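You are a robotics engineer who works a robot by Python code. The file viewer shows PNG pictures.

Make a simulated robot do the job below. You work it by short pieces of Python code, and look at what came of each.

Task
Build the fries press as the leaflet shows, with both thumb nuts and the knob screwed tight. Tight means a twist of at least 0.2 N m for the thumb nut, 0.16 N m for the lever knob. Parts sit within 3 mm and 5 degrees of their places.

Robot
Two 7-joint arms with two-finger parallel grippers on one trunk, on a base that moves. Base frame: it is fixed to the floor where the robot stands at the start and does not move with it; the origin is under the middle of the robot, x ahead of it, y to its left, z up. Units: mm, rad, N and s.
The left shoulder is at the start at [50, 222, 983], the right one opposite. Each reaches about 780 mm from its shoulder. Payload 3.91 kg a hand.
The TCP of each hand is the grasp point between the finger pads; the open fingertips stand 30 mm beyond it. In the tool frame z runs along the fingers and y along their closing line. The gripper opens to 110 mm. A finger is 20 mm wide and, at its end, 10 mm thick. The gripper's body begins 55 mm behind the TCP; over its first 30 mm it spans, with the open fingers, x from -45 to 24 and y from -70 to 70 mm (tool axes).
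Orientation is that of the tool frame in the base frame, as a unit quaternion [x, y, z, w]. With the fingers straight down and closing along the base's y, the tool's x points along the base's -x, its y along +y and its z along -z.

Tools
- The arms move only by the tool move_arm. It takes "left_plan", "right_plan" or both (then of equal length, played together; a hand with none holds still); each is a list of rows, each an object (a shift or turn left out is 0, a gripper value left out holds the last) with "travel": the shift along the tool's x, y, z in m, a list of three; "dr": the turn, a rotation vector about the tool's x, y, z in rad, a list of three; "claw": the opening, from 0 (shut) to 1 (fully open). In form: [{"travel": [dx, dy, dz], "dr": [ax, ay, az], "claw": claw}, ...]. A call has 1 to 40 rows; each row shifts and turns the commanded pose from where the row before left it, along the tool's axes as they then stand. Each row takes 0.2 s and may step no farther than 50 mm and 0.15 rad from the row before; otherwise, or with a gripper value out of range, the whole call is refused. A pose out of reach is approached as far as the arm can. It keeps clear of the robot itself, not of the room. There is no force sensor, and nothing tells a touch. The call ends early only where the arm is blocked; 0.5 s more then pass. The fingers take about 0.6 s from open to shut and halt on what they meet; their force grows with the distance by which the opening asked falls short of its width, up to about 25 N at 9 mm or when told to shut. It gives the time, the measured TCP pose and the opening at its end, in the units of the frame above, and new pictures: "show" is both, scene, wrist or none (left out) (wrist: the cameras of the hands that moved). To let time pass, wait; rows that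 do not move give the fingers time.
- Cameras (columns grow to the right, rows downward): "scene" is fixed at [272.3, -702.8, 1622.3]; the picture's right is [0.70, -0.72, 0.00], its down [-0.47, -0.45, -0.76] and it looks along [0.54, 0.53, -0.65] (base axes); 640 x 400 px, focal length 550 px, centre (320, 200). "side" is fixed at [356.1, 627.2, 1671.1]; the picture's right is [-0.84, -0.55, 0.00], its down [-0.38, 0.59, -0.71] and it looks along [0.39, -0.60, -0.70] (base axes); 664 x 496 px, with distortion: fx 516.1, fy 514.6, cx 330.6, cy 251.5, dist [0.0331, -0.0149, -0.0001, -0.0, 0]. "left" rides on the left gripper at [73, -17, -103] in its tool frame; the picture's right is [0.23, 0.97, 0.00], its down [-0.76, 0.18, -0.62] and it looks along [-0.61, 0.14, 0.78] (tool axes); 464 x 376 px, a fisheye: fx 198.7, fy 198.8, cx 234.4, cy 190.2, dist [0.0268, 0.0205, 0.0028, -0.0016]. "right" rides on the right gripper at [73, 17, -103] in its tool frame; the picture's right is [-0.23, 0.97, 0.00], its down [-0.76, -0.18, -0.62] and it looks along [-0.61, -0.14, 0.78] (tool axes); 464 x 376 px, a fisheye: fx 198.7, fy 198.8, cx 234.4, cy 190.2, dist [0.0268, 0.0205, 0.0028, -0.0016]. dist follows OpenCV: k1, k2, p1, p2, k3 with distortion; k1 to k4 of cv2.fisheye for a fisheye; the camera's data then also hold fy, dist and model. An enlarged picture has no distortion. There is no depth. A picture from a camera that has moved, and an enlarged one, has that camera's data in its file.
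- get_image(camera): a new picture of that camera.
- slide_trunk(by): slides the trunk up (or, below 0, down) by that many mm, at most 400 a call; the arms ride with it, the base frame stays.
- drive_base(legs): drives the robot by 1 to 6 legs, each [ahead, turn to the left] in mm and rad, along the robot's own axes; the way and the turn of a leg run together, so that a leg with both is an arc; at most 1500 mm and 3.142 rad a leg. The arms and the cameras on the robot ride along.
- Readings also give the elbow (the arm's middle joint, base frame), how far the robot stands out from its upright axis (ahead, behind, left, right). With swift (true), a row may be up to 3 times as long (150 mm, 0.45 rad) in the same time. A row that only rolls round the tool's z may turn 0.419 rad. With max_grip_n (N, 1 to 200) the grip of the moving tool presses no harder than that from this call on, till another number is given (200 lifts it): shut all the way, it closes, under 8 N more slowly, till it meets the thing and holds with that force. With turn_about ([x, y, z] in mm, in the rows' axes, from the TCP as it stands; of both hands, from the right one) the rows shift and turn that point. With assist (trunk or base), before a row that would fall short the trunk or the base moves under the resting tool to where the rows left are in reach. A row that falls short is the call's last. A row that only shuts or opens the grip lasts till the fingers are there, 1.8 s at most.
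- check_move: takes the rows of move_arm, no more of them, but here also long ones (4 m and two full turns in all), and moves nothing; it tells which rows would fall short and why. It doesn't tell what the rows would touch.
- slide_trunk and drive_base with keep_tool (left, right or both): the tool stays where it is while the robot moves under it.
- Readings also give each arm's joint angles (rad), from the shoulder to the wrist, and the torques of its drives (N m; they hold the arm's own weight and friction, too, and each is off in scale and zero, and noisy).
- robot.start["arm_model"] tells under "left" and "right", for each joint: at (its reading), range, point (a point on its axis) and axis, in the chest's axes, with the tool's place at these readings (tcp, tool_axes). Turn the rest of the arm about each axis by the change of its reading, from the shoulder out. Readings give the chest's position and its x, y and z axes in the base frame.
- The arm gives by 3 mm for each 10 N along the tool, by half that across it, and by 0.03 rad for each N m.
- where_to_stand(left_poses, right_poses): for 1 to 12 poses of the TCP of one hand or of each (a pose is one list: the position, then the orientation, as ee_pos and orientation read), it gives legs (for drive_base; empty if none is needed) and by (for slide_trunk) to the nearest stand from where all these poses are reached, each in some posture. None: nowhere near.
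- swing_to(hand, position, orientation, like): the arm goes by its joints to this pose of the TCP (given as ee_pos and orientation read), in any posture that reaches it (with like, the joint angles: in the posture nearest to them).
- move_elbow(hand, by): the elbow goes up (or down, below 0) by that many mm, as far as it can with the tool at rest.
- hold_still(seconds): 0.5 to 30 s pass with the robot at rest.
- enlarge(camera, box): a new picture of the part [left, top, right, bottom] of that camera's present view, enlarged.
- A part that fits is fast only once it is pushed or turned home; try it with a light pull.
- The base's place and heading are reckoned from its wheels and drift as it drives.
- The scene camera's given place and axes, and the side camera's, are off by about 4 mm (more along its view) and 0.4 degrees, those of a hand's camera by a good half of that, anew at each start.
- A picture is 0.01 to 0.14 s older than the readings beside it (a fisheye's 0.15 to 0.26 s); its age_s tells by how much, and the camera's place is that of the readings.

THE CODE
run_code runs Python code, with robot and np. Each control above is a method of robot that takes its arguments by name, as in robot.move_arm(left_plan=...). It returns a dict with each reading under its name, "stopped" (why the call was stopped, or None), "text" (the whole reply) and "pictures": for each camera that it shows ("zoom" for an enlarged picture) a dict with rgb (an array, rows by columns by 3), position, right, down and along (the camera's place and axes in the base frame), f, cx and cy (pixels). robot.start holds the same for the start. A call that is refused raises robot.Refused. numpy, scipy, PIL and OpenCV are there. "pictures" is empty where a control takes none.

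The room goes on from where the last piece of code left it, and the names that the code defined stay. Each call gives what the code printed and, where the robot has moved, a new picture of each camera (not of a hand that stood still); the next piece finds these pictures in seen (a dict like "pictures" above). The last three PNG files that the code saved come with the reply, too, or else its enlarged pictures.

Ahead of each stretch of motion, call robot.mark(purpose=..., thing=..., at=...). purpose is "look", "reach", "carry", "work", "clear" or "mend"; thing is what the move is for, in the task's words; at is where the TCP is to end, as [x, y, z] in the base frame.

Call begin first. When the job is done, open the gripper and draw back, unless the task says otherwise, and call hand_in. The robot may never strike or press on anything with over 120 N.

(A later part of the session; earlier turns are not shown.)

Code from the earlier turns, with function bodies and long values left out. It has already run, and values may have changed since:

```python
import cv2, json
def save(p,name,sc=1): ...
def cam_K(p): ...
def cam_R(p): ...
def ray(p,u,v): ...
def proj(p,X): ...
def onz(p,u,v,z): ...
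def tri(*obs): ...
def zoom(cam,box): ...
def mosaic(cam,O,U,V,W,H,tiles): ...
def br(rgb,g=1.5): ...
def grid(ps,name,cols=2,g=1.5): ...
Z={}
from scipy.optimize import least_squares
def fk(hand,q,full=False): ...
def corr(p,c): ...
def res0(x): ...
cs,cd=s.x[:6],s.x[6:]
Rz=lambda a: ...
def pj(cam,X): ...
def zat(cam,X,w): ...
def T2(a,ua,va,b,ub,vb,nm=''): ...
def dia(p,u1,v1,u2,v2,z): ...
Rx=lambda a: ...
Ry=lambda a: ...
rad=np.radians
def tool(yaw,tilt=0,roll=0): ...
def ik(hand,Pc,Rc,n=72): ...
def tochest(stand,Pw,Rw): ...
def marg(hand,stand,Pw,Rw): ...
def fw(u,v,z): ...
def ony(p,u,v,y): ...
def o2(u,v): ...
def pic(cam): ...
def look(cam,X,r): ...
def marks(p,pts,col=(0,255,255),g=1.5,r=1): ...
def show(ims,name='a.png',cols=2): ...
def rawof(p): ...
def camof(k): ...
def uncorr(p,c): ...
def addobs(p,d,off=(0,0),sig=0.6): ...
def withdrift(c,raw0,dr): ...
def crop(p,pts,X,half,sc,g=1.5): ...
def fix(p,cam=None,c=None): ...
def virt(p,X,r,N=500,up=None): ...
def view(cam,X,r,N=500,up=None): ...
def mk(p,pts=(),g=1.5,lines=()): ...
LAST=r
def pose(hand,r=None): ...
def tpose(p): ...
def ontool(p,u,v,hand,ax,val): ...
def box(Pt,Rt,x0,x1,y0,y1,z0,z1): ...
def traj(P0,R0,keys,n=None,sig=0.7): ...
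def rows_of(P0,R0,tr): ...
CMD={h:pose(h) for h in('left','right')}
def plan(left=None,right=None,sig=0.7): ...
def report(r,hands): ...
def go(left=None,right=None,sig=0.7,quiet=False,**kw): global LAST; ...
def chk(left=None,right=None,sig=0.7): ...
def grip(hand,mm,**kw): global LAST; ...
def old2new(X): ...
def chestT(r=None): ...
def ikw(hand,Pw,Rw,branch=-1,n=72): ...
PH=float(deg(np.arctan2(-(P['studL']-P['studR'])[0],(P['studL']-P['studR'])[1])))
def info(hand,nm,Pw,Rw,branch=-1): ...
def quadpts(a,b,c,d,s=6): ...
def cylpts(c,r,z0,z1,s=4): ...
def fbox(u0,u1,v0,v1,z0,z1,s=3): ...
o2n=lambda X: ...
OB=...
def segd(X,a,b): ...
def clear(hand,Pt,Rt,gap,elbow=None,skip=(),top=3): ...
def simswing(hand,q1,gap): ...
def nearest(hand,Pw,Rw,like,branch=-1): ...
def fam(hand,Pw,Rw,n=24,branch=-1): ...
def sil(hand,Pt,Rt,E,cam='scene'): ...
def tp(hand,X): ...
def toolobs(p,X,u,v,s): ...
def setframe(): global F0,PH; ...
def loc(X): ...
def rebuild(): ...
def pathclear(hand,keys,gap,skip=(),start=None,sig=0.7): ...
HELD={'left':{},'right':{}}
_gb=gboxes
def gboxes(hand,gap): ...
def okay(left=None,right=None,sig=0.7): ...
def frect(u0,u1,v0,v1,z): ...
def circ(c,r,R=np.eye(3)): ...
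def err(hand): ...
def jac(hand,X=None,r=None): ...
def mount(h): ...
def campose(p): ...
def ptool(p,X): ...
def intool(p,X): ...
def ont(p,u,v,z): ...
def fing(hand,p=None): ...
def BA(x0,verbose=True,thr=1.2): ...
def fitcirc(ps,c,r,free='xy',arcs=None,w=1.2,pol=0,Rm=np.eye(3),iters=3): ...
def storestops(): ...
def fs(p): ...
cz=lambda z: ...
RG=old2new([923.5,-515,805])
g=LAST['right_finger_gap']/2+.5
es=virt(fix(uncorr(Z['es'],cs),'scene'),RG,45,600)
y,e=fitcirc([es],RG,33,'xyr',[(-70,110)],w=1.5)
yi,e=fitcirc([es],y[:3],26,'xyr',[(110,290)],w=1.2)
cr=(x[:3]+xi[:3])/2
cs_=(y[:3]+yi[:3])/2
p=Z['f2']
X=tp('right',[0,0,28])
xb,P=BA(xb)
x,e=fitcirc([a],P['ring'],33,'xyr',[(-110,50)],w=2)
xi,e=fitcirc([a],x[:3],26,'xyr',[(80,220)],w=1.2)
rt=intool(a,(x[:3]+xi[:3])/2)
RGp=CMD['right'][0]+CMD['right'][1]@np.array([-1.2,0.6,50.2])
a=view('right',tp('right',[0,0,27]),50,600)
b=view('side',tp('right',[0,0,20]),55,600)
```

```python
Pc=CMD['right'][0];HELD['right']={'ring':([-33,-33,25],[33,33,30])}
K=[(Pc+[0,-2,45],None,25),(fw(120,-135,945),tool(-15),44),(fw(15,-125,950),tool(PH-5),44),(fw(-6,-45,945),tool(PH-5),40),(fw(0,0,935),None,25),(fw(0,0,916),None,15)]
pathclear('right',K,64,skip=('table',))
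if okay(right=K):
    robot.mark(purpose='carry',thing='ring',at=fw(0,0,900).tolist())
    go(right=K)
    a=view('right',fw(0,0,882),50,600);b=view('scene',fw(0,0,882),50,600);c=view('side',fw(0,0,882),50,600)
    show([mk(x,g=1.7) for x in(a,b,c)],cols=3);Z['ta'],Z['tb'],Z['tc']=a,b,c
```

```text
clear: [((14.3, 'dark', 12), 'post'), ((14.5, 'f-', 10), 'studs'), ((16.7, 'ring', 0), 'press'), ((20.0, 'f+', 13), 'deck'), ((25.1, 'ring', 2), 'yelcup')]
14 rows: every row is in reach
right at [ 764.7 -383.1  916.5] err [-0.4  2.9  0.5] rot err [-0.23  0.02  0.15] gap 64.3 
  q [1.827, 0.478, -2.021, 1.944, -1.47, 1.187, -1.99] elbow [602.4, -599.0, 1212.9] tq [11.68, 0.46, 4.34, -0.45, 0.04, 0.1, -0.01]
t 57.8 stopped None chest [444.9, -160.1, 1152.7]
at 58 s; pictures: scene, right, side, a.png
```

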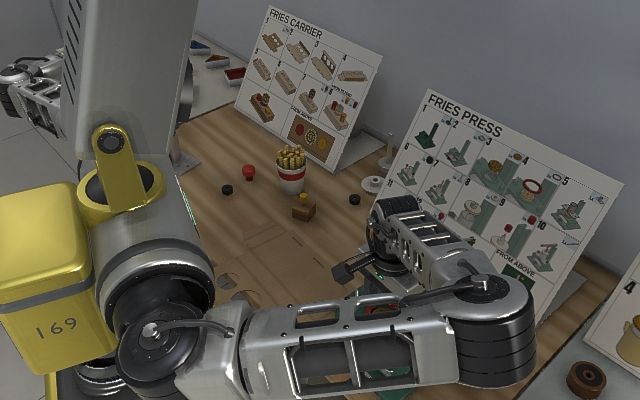

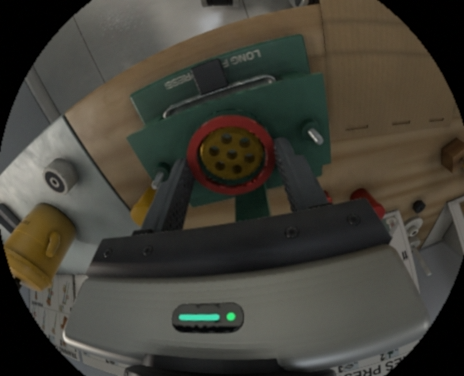

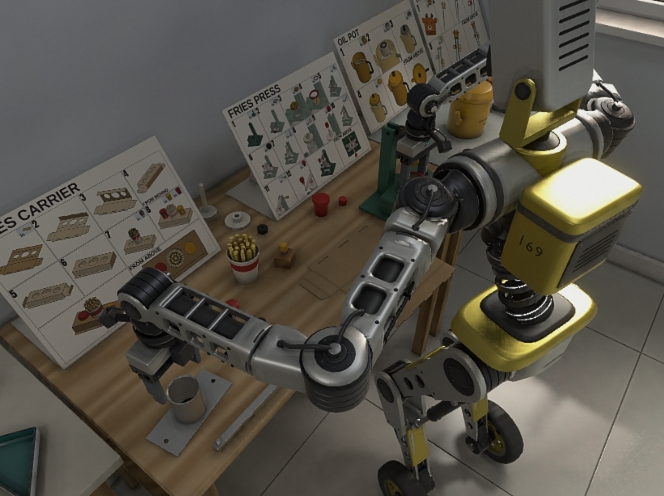

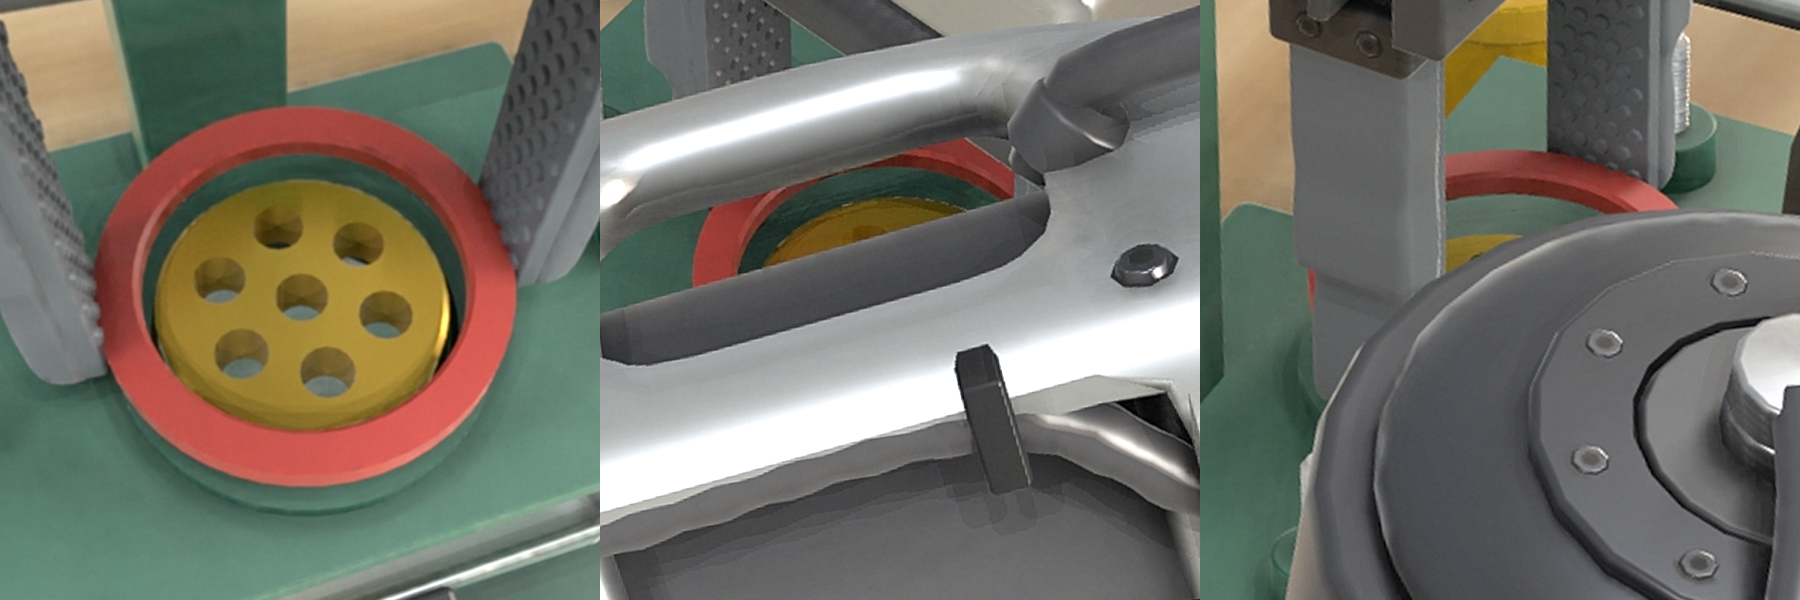

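```python
a=Z['ta']
r0=ptool(a,[0,0,25])
x,e=fitcirc([a],r0,33,'xyz',[(-80,70)],w=2);print('ring outer far',loc(x[:3]),e)
xi,e=fitcirc([a],r0,26,'xy',[(105,255)],w=2);print('ring inner near',loc(xi[:3]),e)
# inner edge, chamfer top: sides give the scale
pts_o=[(93,290),(517,290)]
print('width',dia(a,93,288,517,288,r0[2]))
for z in (877.5,879):print('die',loc(onz(a,302,297,z)),np.mean([np.linalg.norm(onz(a,u,v,z)-onz(a,302,297,z)) for u,v in[(279,227),(358,244),(385,314),(328,372),(242,353),(220,280)]]).round(2))
y,e=fitcirc([a],fw(0,0,869.5),34.15,'xy',[(125,225)],w=2);print('collar',loc(y[:3]),e)
d0=fix(Z['dg']);print('pattern r',np.mean([np.linalg.norm(ont(d0,u,v,23.5)-ont(d0,291.5,301,23.5)) for u,v in[(318,214),(395,277),(373,370),(263,398),(185,327),(216,238)]]))
f4=fix(Z['f4']);print('pattern r scene',np.mean([np.linalg.norm(onz(f4,u,v,811)-onz(f4,300,467,811)) for u,v in[(253,439),(322,431),(370,459),(348,497),(277,504),(230,476)]]))
Z['c1']=view('right',P['studL']-[0,0,6],20,400);Z['c2']=view('right',P['studR']-[0,0,6],20,400)
show([mk(a,lines=[circ(x[:3],33),circ(xi[:3],26),circ(y[:3],34.15)],g=1.7),mk(Z['c1'],[P['studL']]),mk(Z['c2'],[P['studR']])],cols=3);print(loc(campose(a)[0]))
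```

```text
ring outer far [ -0.5  -0.4 892.4] 0.06
ring inner near [ -1.1   0.3 892.5] 0.32
width (array([ 761.6, -385.4,  892.5]), np.float64(65.8))
die [  2.7  -1.3 877.5] 14.68
die [  2.  -1. 879.] 14.52
collar [  1.7  -1.7 869.5] 0.04
pattern r 14.590471481932143
pattern r scene 14.49637161921473
[  0.3  -0.4 917.5]
at 58 s; pictures: a.png
```

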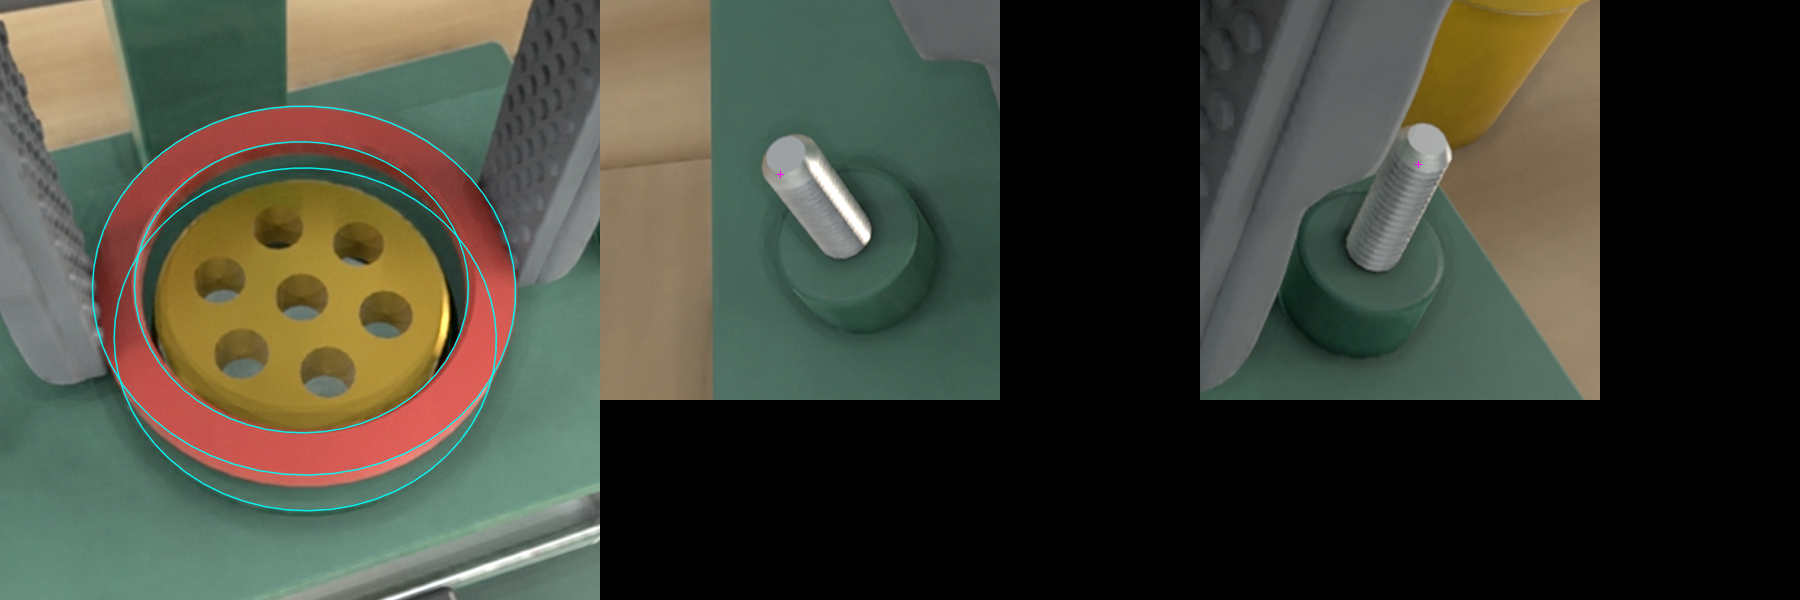

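```python
def studs(pL,uvL,pR,uvR,D_=134.0):
    z=894.3
    for _ in range(5):
        A,B=onz(pL,*uvL,z),onz(pR,*uvR,z);d=np.linalg.norm(A-B);z=pL['position'][2]-(pL['position'][2]-z)*D_/d
    A,B=onz(pL,*uvL,z),onz(pR,*uvR,z);return A,B
A,B=studs(Z['c1'],(186,155),Z['c2'],(224,140));print(loc(A),loc(B),loc((A+B)/2))
dz=A[2]-894.3
Xd=onz(a,302,297,877.7+dz);print('die',loc(Xd),'ring',loc(x[:3]))
addobs(Z['c1'],{'studL':(186,155)},sig=.3);addobs(Z['c2'],{'studR':(224,140)},sig=.3)
```

```text
[  1.1  65.8 895.5] [  1.6 -68.2 895.5] [  1.3  -1.2 895.5]
die [  2.   -1.  878.9] ring [ -0.5  -0.4 892.4]
at 58 s; pictures: none, as the robot has not moved
```

```python
Pc=CMD['right'][0]+Rz(rad(PH))@[2.3,-0.6,0]
go(right=[(Pc+[0,0,-4],None,5),(Pc+[0,0,-17],None,6)],sig=0.4)
a=view('right',fw(0,0,875),50,700);show([mk(a,g=1.7)]);Z['ta']=a;print(loc(campose(a)[0]))
```

```text
right at [ 767.5 -384.5  901.3] err [0.1 2.3 2.3] rot err [-0.01 -0.11  0.15] gap 64.3 
  q [1.794, 0.469, -2.037, 1.927, -1.501, 1.164, -1.99] elbow [607.3, -594.2, 1205.1] tq [9.41, -0.59, 3.06, -0.48, -0.09, 0.09, 0.09]
t 58.9 stopped None chest [444.4, -159.9, 1152.9]
[  1.6   0.5 901.7]
at 59 s; pictures: scene, right, side, a.png
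```

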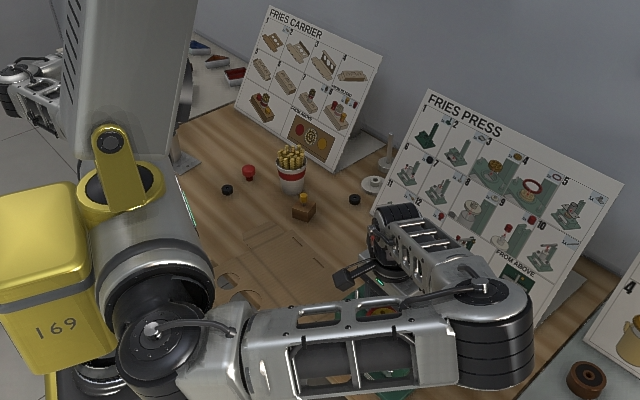

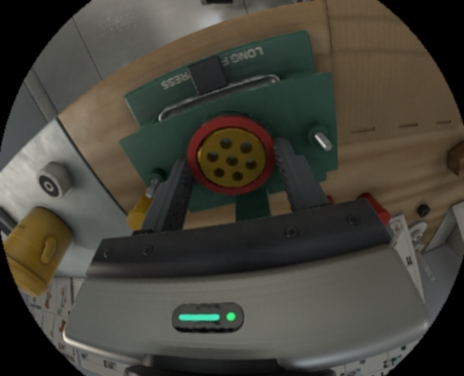

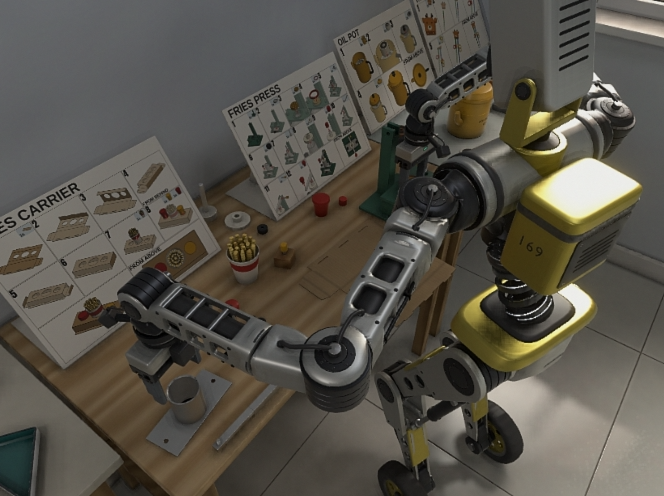

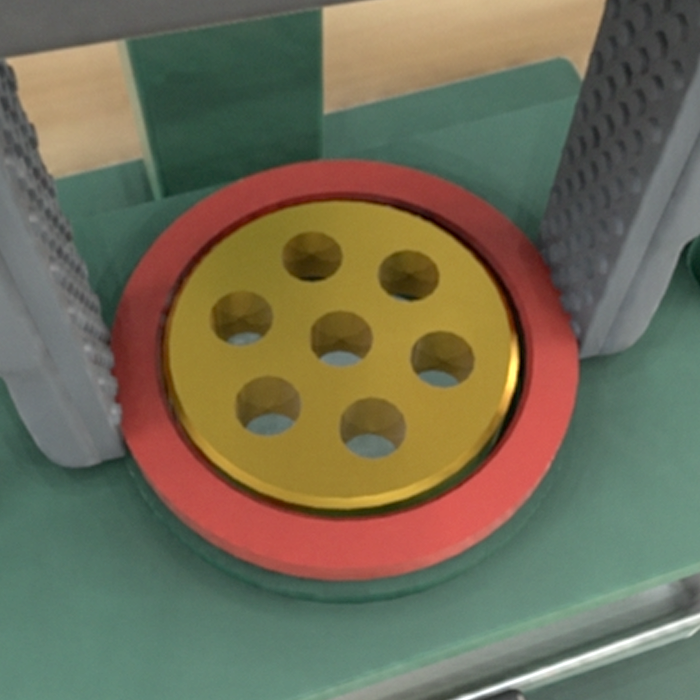

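```python
robot.mark(purpose='clear',thing='ring',at=[630,-615,945])
go(right=[(CMD['right'][0]+[0,0,1.5],None,8)],sig=0.2,quiet=True);grip('right',77);HELD['right']={}
a=view('left',P['barreltop'],36,600)
x,e=fitcirc([a],P['barreltop'],26.8,'xyr',[(-270,90)],w=1.5);print(x,e);bt=intool(a,x[:3]);print(bt)
BG=CMD['left'][0]+CMD['left'][1]@(bt+[0,0,-3]);print(BG)
Pc=CMD['right'][0]
KR=[(Pc+[-2,0,42],None,25),(fw(-45,-70,955),tool(-14),44),([630,-615,945],tool(-25),44,50)]
KL=[(BG+[0,0,25],None,10),(BG,None,8)]
pathclear('right',KR,77)
if okay(KL,KR):
    go(KL,KR)
    robot.mark(purpose='reach',thing='barrel',at=BG.tolist())
    grip('left',0)
    b=view('left',tp('left',[0,0,60]),100,800);c=view('scene',fw(0,0,875),45,600)
    show([mk(a,lines=[circ(x[:3],x[3])]),mk(b),mk(c,lines=[circ(fw(0,0,874.3),33),circ(fw(0,0,877.5),23.8)])],cols=3);Z['bg']=b;Z['sr']=c
```

```text
right gap 77.1 pos [767.4, -386.2, 900.3] None
[835.19063894 362.84372975 872.74136561  27.22764337] 0.22
[-0.17883288  1.08917648 61.43255775]
[834.35120519 362.54100733 876.56744225]
clear: [((9.8, 'f-', 0), 'studs'), ((10.1, 'f-', 0), 'deck'), ((12.2, 'dark', 0), 'post'), ((64.1, 'f+', 0), 'base'), ((105.9, 'f-', 3), 'yelcup')]
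10 rows: every row is in reach
left at [835.5 362.4 875. ] err [ 1.1 -0.1 -1.6] rot err [-0.11 -0.01 -0.2 ] gap 77.8 
  q [1.799, 2.126, -1.939, 1.621, -1.702, 1.405, 0.017] elbow [551.6, 319.9, 1113.4] tq [0.53, -2.97, 4.83, 1.06, 0.08, -0.19, 0.06]
right at [ 630.4 -614.5  945.5] err [0.4 0.5 0.5] rot err [-0.06  0.25  0.18] gap 49.9 
  q [2.009, 1.407, -2.115, 2.107, -1.567, 1.443, -2.428] elbow [351.5, -677.1, 1176.6] tq [6.77, -2.6, 4.47, 0.23, 0.03, 0.21, 0.07]
t 62.5 stopped None chest [444.5, -158.3, 1152.7]
left gap 57.9 pos [835.4, 362.2, 875.1] None
at 63 s; pictures: scene, right, left, side
```

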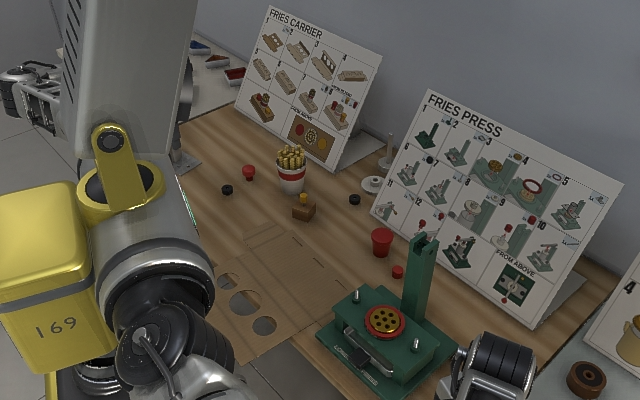

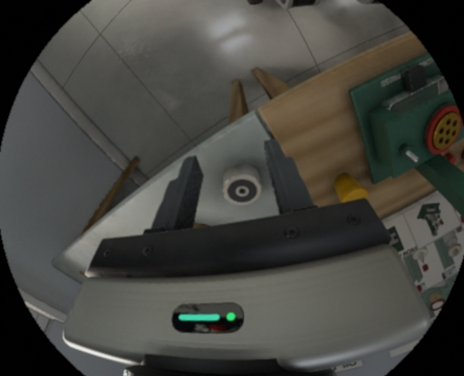

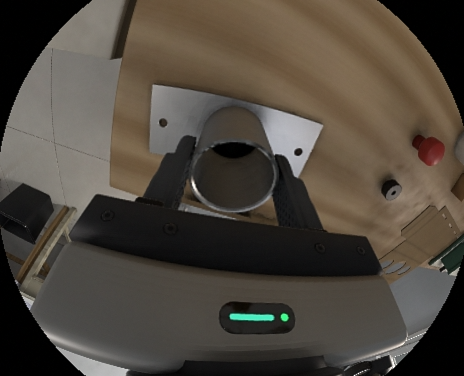

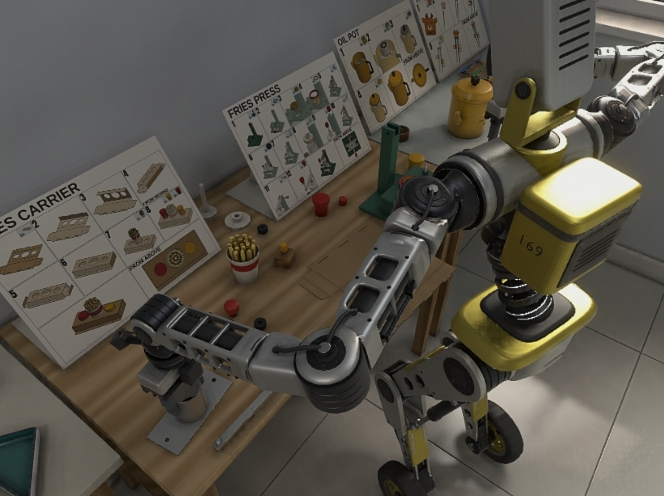

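```python
Z['h1']=view('left',tp('left',[0,67,72]),16,400);Z['h2']=view('left',tp('left',[0,-67,72]),16,400)
show([cv2.resize(mk(Z['sr'],lines=[circ(fw(0,0,874.3),33),circ(fw(0,0,877.5),23.8)]),(400,400),interpolation=cv2.INTER_AREA),mk(Z['h1']),mk(Z['h2'])],cols=3)
for k,s in(('h1',1),('h2',-1)):
    p=Z[k];x,e=fitcirc([p],ptool(p,[0,67*s,71.8]),3.7,'xyr',w=2.5,pol=1);print(intool(p,x[:3]),x[3],e)
```

```text
[-2.04510785 67.7467608  71.80057562] 4.584960592416206 0.04
[ -1.60160945 -66.53109919  71.8003573 ] 4.409274135789018 0.05
at 63 s; pictures: a.png
```

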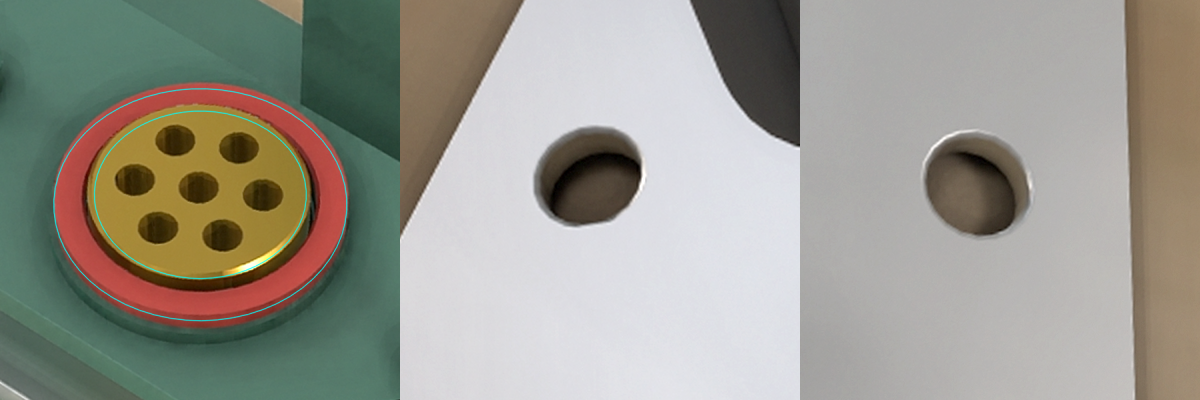

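```python
Pc=CMD['left'][0];HELD['left']={'plate':([-37,-81,71],[35,81,76]),'barrel':([-30,-29,2],[28,29,72])}
off=Rz(rad(PH))@[-1.8,-0.6,0]
K=[(Pc+[0,0,50],None,25),([850,270,985],tool(160),44),([850,90,1015],tool(110),44),([820,-90,1015],tool(55),44),([765,-250,1005],tool(5),44),(fw(-8,30,997),tool(PH),40),(fw(0,0,982)+off,tool(PH),18)]
pathclear('left',K,58,skip=('table','barrel'))
if okay(K):
    robot.mark(purpose='carry',thing='barrel',at=fw(0,0,951).tolist())
    go(K);OB.pop('barrel')
    Z['h1']=view('left',fw(0,67,902),22,450);Z['h2']=view('left',fw(0,-67,902),22,450);Z['h3']=view('scene',fw(0,-67,900),25,450);Z['h4']=view('right',fw(0,-67,900),25,450,up=[0,0,1]);Z['h5']=view('scene',fw(0,67,900),25,450)
    show([mk(Z[k],[P['studL'],P['studR']]) for k in('h1','h2','h3','h4','h5')],cols=3)
```

```text
clear: [((12.0, 'plate', 32), 'studs'), ((24.6, 'plate', 12), 'fries'), ((25.7, 'plate', 27), 'post'), ((40.0, 'plate', 32), 'deck'), ((239.0, 'wrist', 0), 'knob')]
33 rows: every row is in reach
left at [ 763.1 -387.4  981.1] err [-0.2 -0.9 -0.9] rot err [-0.01 -0.34 -0.03] gap 57.9 
  q [1.662, -0.007, -1.6, 1.517, -1.484, 1.545, -1.293] elbow [843.8, -106.5, 1178.5] tq [14.8, 0.64, 5.8, -0.23, 0.07, -0.13, 0.12]
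t 70.4 stopped None chest [444.7, -159.5, 1150.1]
at 70 s; pictures: scene, left, side, a.png
```

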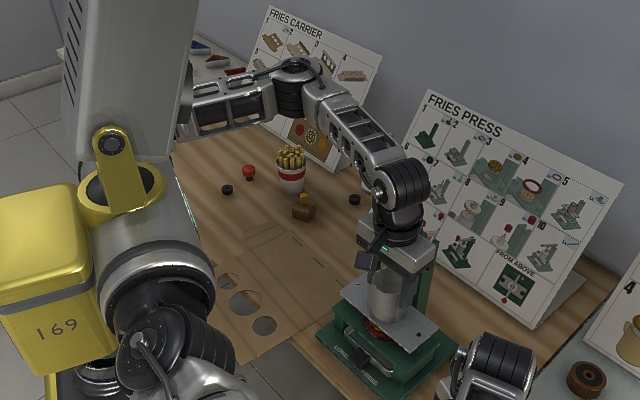

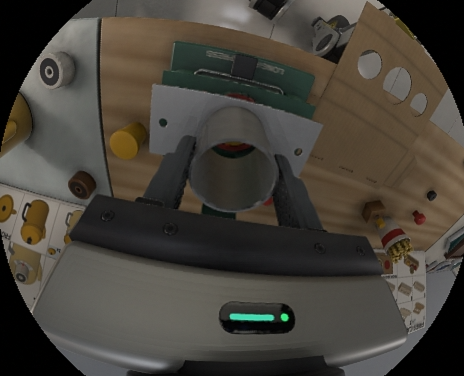

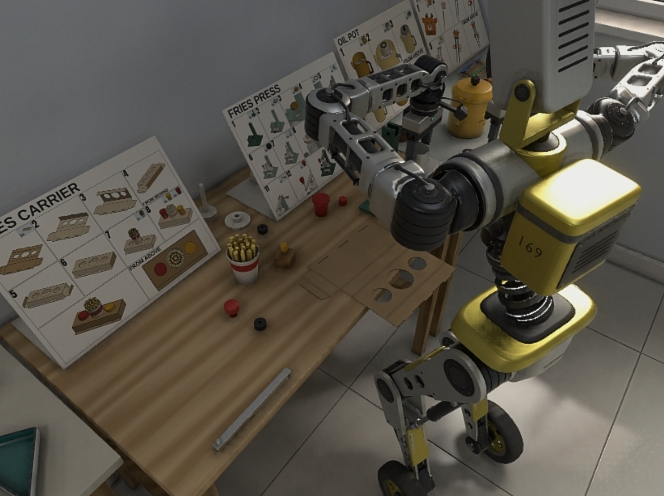

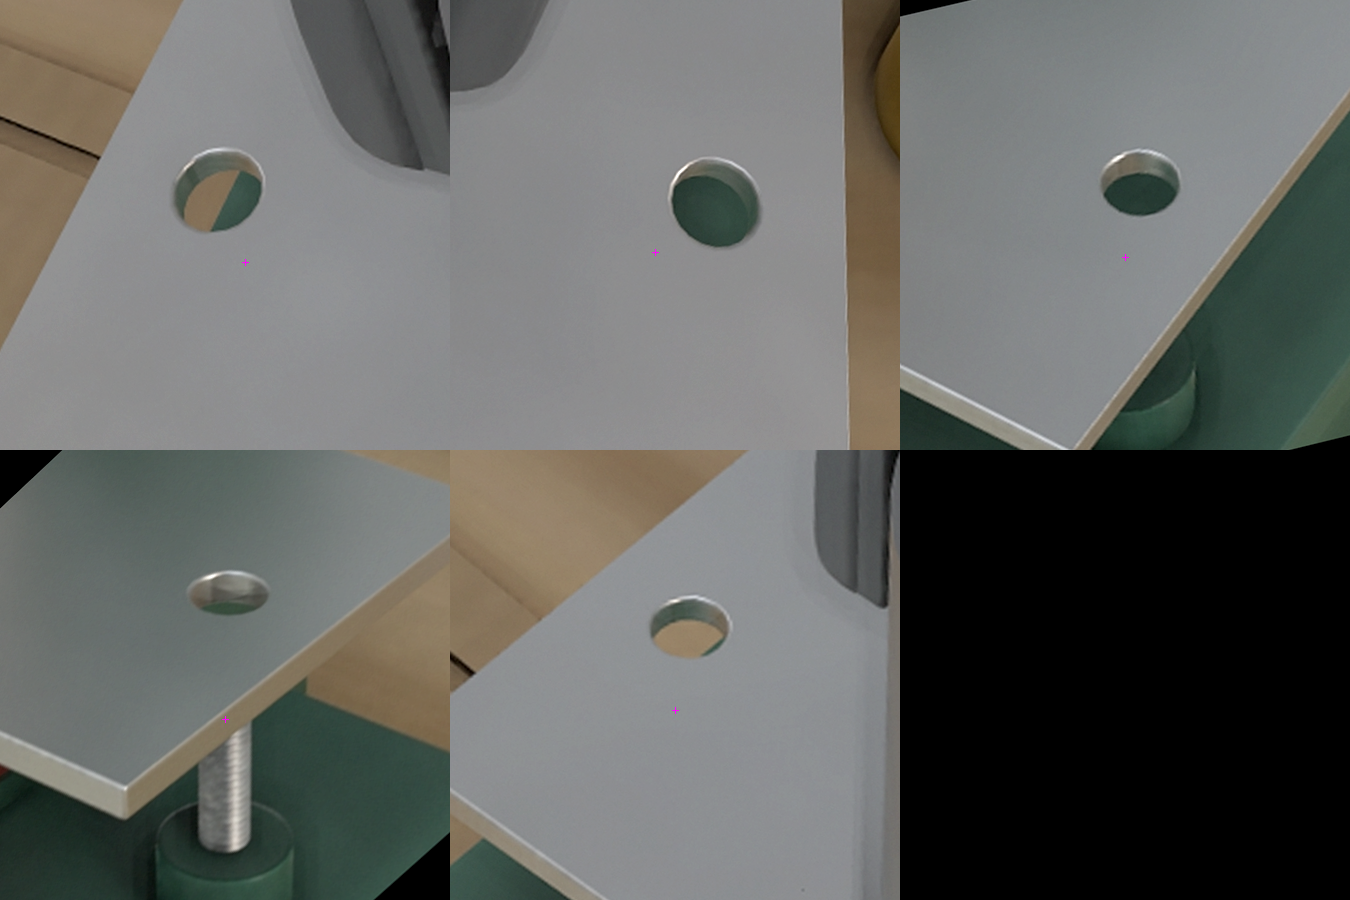

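```python
Z['k1']=view('left',fw(-42,86,865.6),20,450);Z['k2']=view('left',fw(-42,-86,865.6),20,450)
Z['k3']=virt(fix(Z['s4'],'scene'),P['studL'],20,450);Z['k4']=virt(fix(Z['bs'],'scene'),P['studR'],20,450)
Z['k5']=view('scene',fw(-42,86,865.6),20,450);Z['k6']=view('scene',fw(-42,-86,865.6),20,450)
show([mk(Z[k],[P['studL'],P['studR'],fw(-42,86.5,865.6),fw(-42,-86.5,865.6)],g=1.9) for k in('k1','k2','k3','k4','k5','k6')],cols=3)
```

```text
at 70 s; pictures: a.png
```

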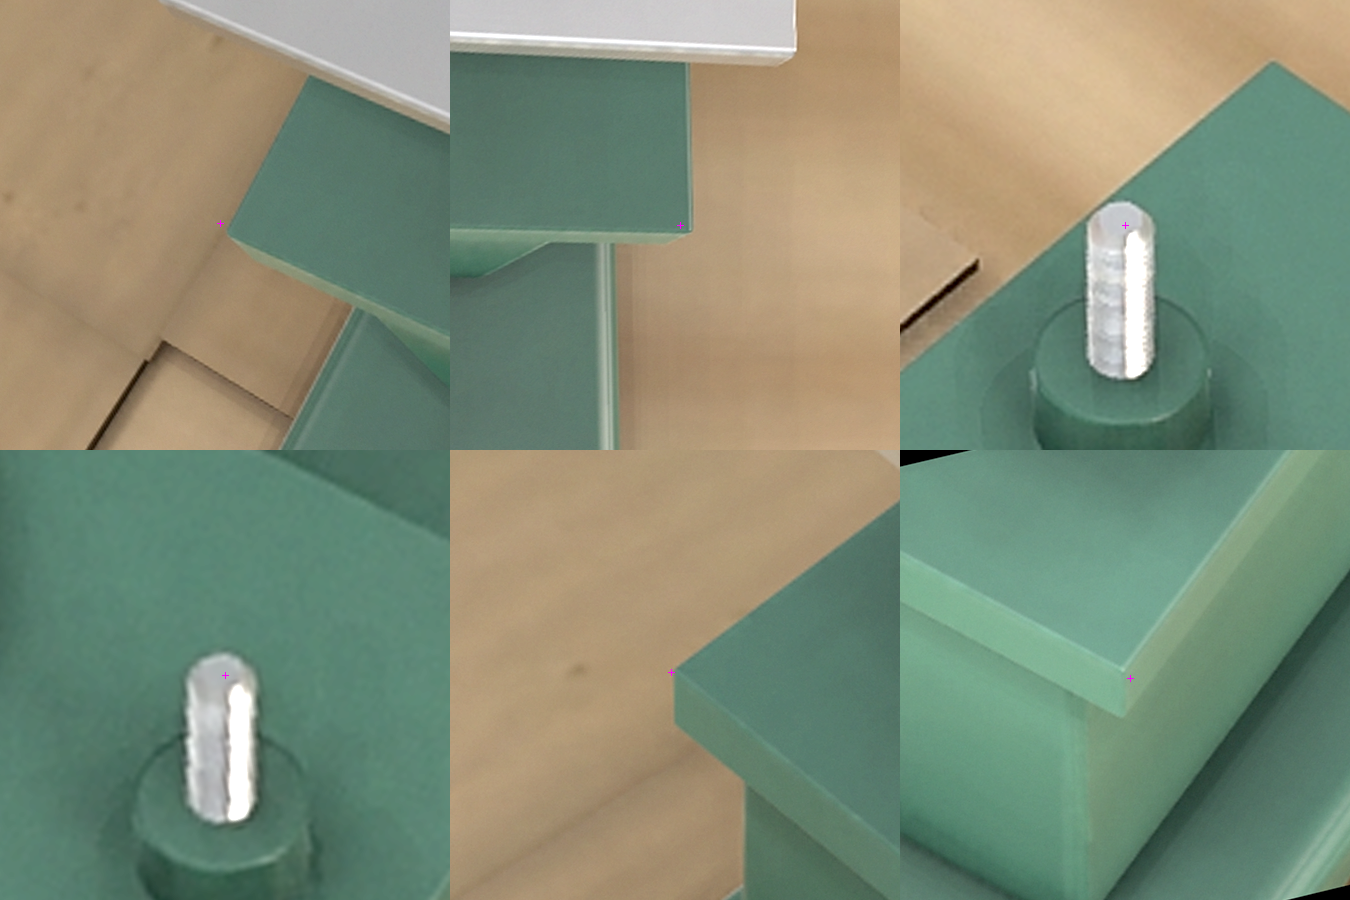

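```python
def relsolve(obs,x0,sigx=None,camsig=2.5):
    "obs: (pic,u,v,fun(x)->frame-local point,sigma). Each camera stop gets a free shift."
    keys=sorted({(o[0]['cam'],)+tuple(o[0]['raw']['position'].round(0)) for o in obs});rr=[ray(fix(o[0]),o[1],o[2]) for o in obs];n=len(x0)
    gi=[keys.index((o[0]['cam'],)+tuple(o[0]['raw']['position'].round(0))) for o in obs]
    def f(x):
        r=[]
        for o,(O,d),g in zip(obs,rr,gi):
            X=fw(*(o[3](x) if callable(o[3]) else o[3]))-O-x[n+3*g:n+3*g+3];r+=list((X-d*(X@d))/o[4])
        r+=list(x[n:]/camsig)
        if sigx is not None: r+=list((x[:n]-x0)/np.array(sigx))
        return np.array(r)
    s=least_squares(f,np.r_[x0,np.zeros(3*len(keys))]);cov=np.linalg.inv(s.jac.T@s.jac)
    print('x',s.x[:n].round(2),'+-',np.sqrt(np.diag(cov))[:n].round(2),'res',[round(float(np.linalg.norm(s.fun[3*i:3*i+3])*o[4]),1) for i,o in enumerate(obs)],'shifts',[(k[0],s.x[n+3*i:n+3*i+3].round(1).tolist()) for i,k in enumerate(keys)]);return s.x[:n]
hL=lambda x:(x[0]-67*np.sin(rad(x[3])),x[1]+67,x[2]);hR=lambda x:(x[0]+67*np.sin(rad(x[3])),x[1]-67,x[2])
obs=[(Z['k1'],227,233,(-42,86,865.6),.25),(Z['k2'],243,232,(-42,-86,865.6),.25),(Z['k3'],220.5,220,(0,67,894.3),.2),(Z['k4'],222.5,220,(0,-67,894.3),.2),(Z['k5'],224,224,(-42,86,865.6),.3),(Z['k6'],226,221,(-42,-86,865.6),.3),
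(Z['h1'],219,190,hL,.15),(Z['h2'],265,202,hR,.15),(Z['h3'],240.5,182.5,hR,.15),(Z['h5'],241,177,hL,.15),(Z['h4'],228.5,143,hR,.2),(Z['h4'],224.5,392,(0,-67,875.8),.3)]
x=relsolve(obs,np.array([0,0,909.3,0]))
```

```text
x [  0.72  -1.21 908.31  -0.19] +- [0.2  0.17 0.33 0.07] res [0.6, 0.5, 0.5, 0.4, 0.1, 0.3, 0.3, 0.1, 0.3, 0.2, 0.4, 0.9] shifts [('left', [0.9, 0.6, -1.7]), ('right', [3.0, 1.1, -4.1]), ('scene', [0.3, 0.3, -0.6])]
at 70 s; pictures: none, as the robot has not moved
```

```python
Pc=CMD['left'][0]+Rz(rad(PH))@[-0.7,1.2,0];Rc=Rz(rad(.15))@CMD['left'][1];e0=err('left')[2]
go([(Pc+[0,0,-5],Rc,6),(Pc+[0,0,-16],None,6)],sig=0.4)
if err('left')[2]-e0<2.5:
    go([(Pc+[0,0,-29.5],None,6)],sig=0.4)
Z['h1']=view('left',fw(0,67,885),22,450);Z['h2']=view('left',fw(0,-67,885),22,450);Z['h4']=view('right',fw(0,-55,880),45,450,up=[0,0,1])
show([mk(Z[k]) for k in('h1','h2','h4')],cols=3)
```

```text
left at [ 763.2 -384.2  964.2] err [ 0.5  1.1 -1.8] rot err [-0.01 -0.34 -0.18] gap 57.9 
  q [1.635, -0.003, -1.627, 1.525, -1.51, 1.517, -1.288] elbow [844.5, -107.9, 1170.0] tq [14.22, 0.1, 5.48, -0.47, 0.06, -0.24, 0.04]
t 71.6 stopped None chest [444.7, -159.4, 1150.1]
left at [ 763.1 -387.3  951. ] err [ 0.4 -2.  -1.5] rot err [-0.01 -0.34 -0.18] gap 57.9 
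  q [1.614, -0.009, -1.646, 1.517, -1.527, 1.499, -1.292] elbow [841.8, -111.8, 1162.1] tq [14.13, -0.61, 5.8, -0.24, -0.05, -0.51, 0.02]
t 72.8 stopped None chest [444.7, -159.2, 1150.1]
at 73 s; pictures: scene, left, side, a.png
```

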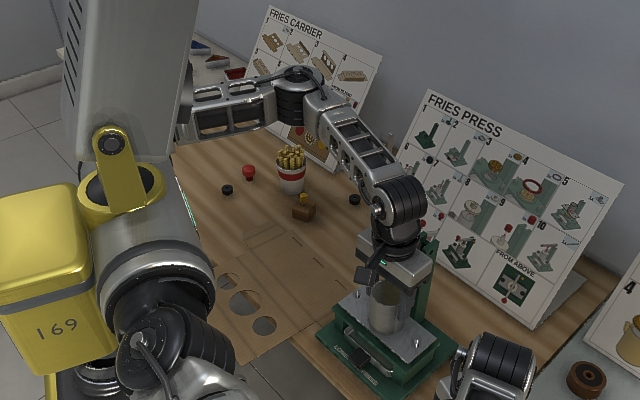

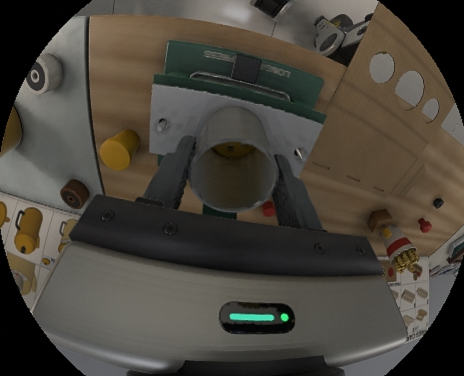

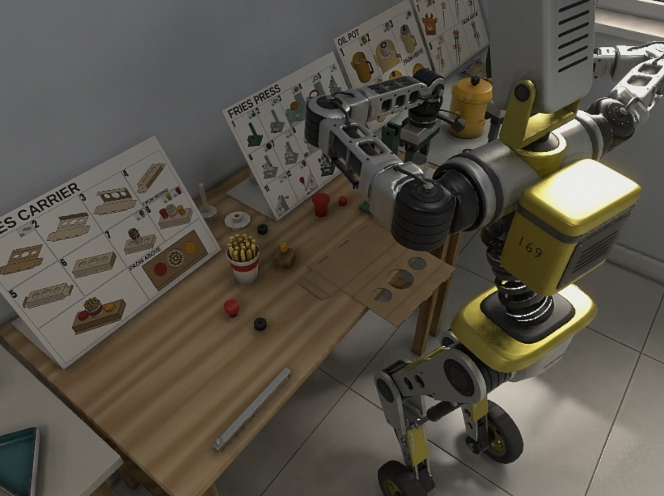

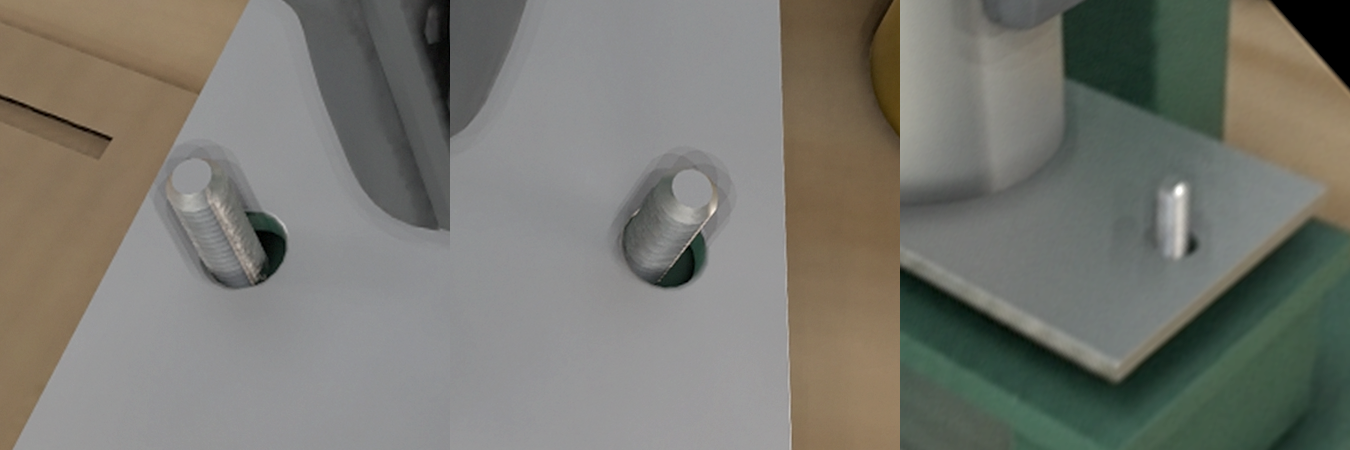

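```python
Pc=CMD['left'][0]+Rz(rad(PH))@[0,1.0,-2.5]
go([(Pc,None,3)],sig=0.3)
Z['h1']=view('left',fw(0,67,885),22,450);Z['h2']=view('left',fw(0,-67,885),22,450);Z['h4']=view('scene',fw(0,-67,882),22,450)
show([mk(Z[k],lines=[circ(fw(0,s*67,879.3),4.4) for s in(1,-1)]) for k in('h1','h2','h4')],cols=3)
```

```text
left at [ 763.9 -385.2  951. ] err [ 1.1 -0.9  1. ] rot err [-0.01 -0.23 -0.3 ] gap 57.9 
  q [1.614, -0.005, -1.646, 1.524, -1.529, 1.499, -1.288] elbow [843.1, -110.4, 1162.5] tq [12.0, 0.76, 3.82, 0.84, 0.21, -0.1, 0.13]
t 73.6 stopped None chest [444.5, -159.5, 1150.2]
at 74 s; pictures: scene, side, a.png
```

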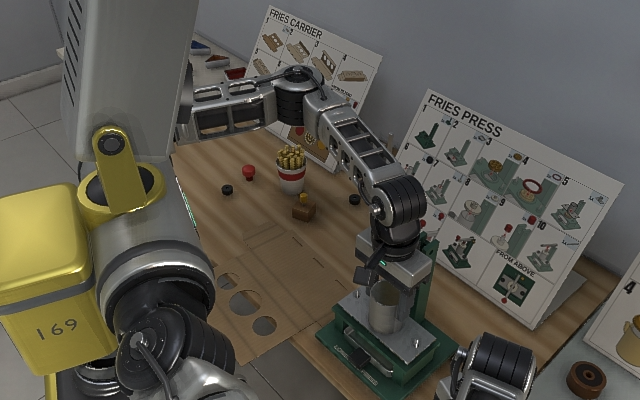

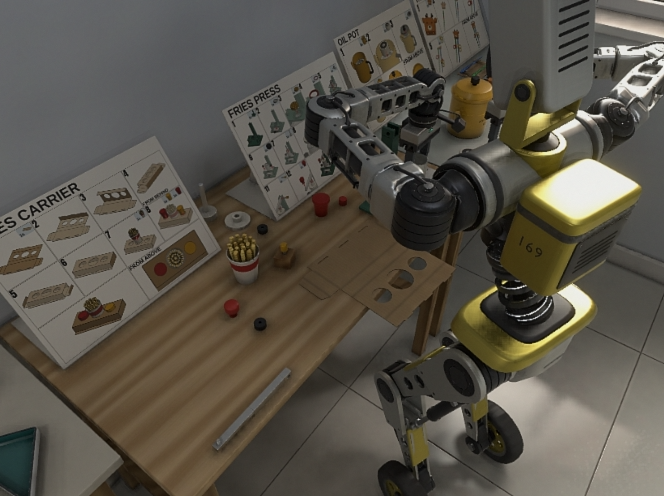

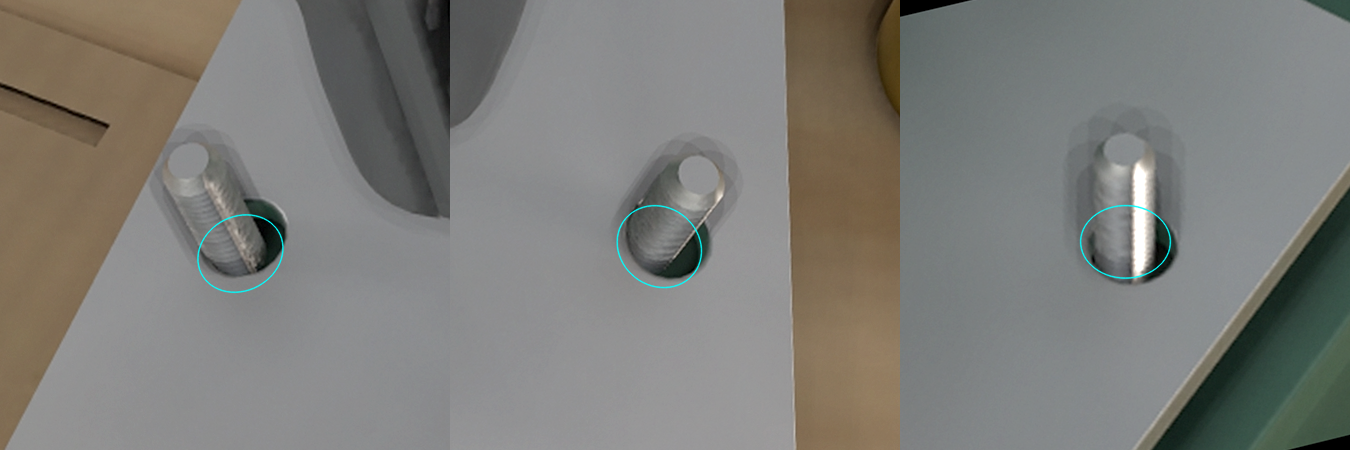

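```python
def boxlines(hand,names,gap):
    Pt,Rt=pose(hand);o=[]
    for n in names:
        lo,hi=_gb(hand,gap)[n];o+=box(Pt,Rt,lo[0],hi[0],lo[1],hi[1],lo[2],hi[2])
    return o
a=view('scene',tp('left',[25,0,-60]),110,800);b=view('right',tp('left',[25,0,-50]),120,800,up=[0,0,1]);c=view('side',tp('left',[0,0,-60]),110,800);d=view('left',tp('left',[5,-35,-5]),45,800)
ln=boxlines('left',['cam','body','dark','F-','m-'],57.9)
show([mk(a,lines=ln),mk(b,lines=ln),mk(c,lines=ln),mk(d,g=2.2)]);Z['ta'],Z['tb'],Z['tc'],Z['td']=a,b,c,d
```

```text
at 74 s; pictures: a.png
```

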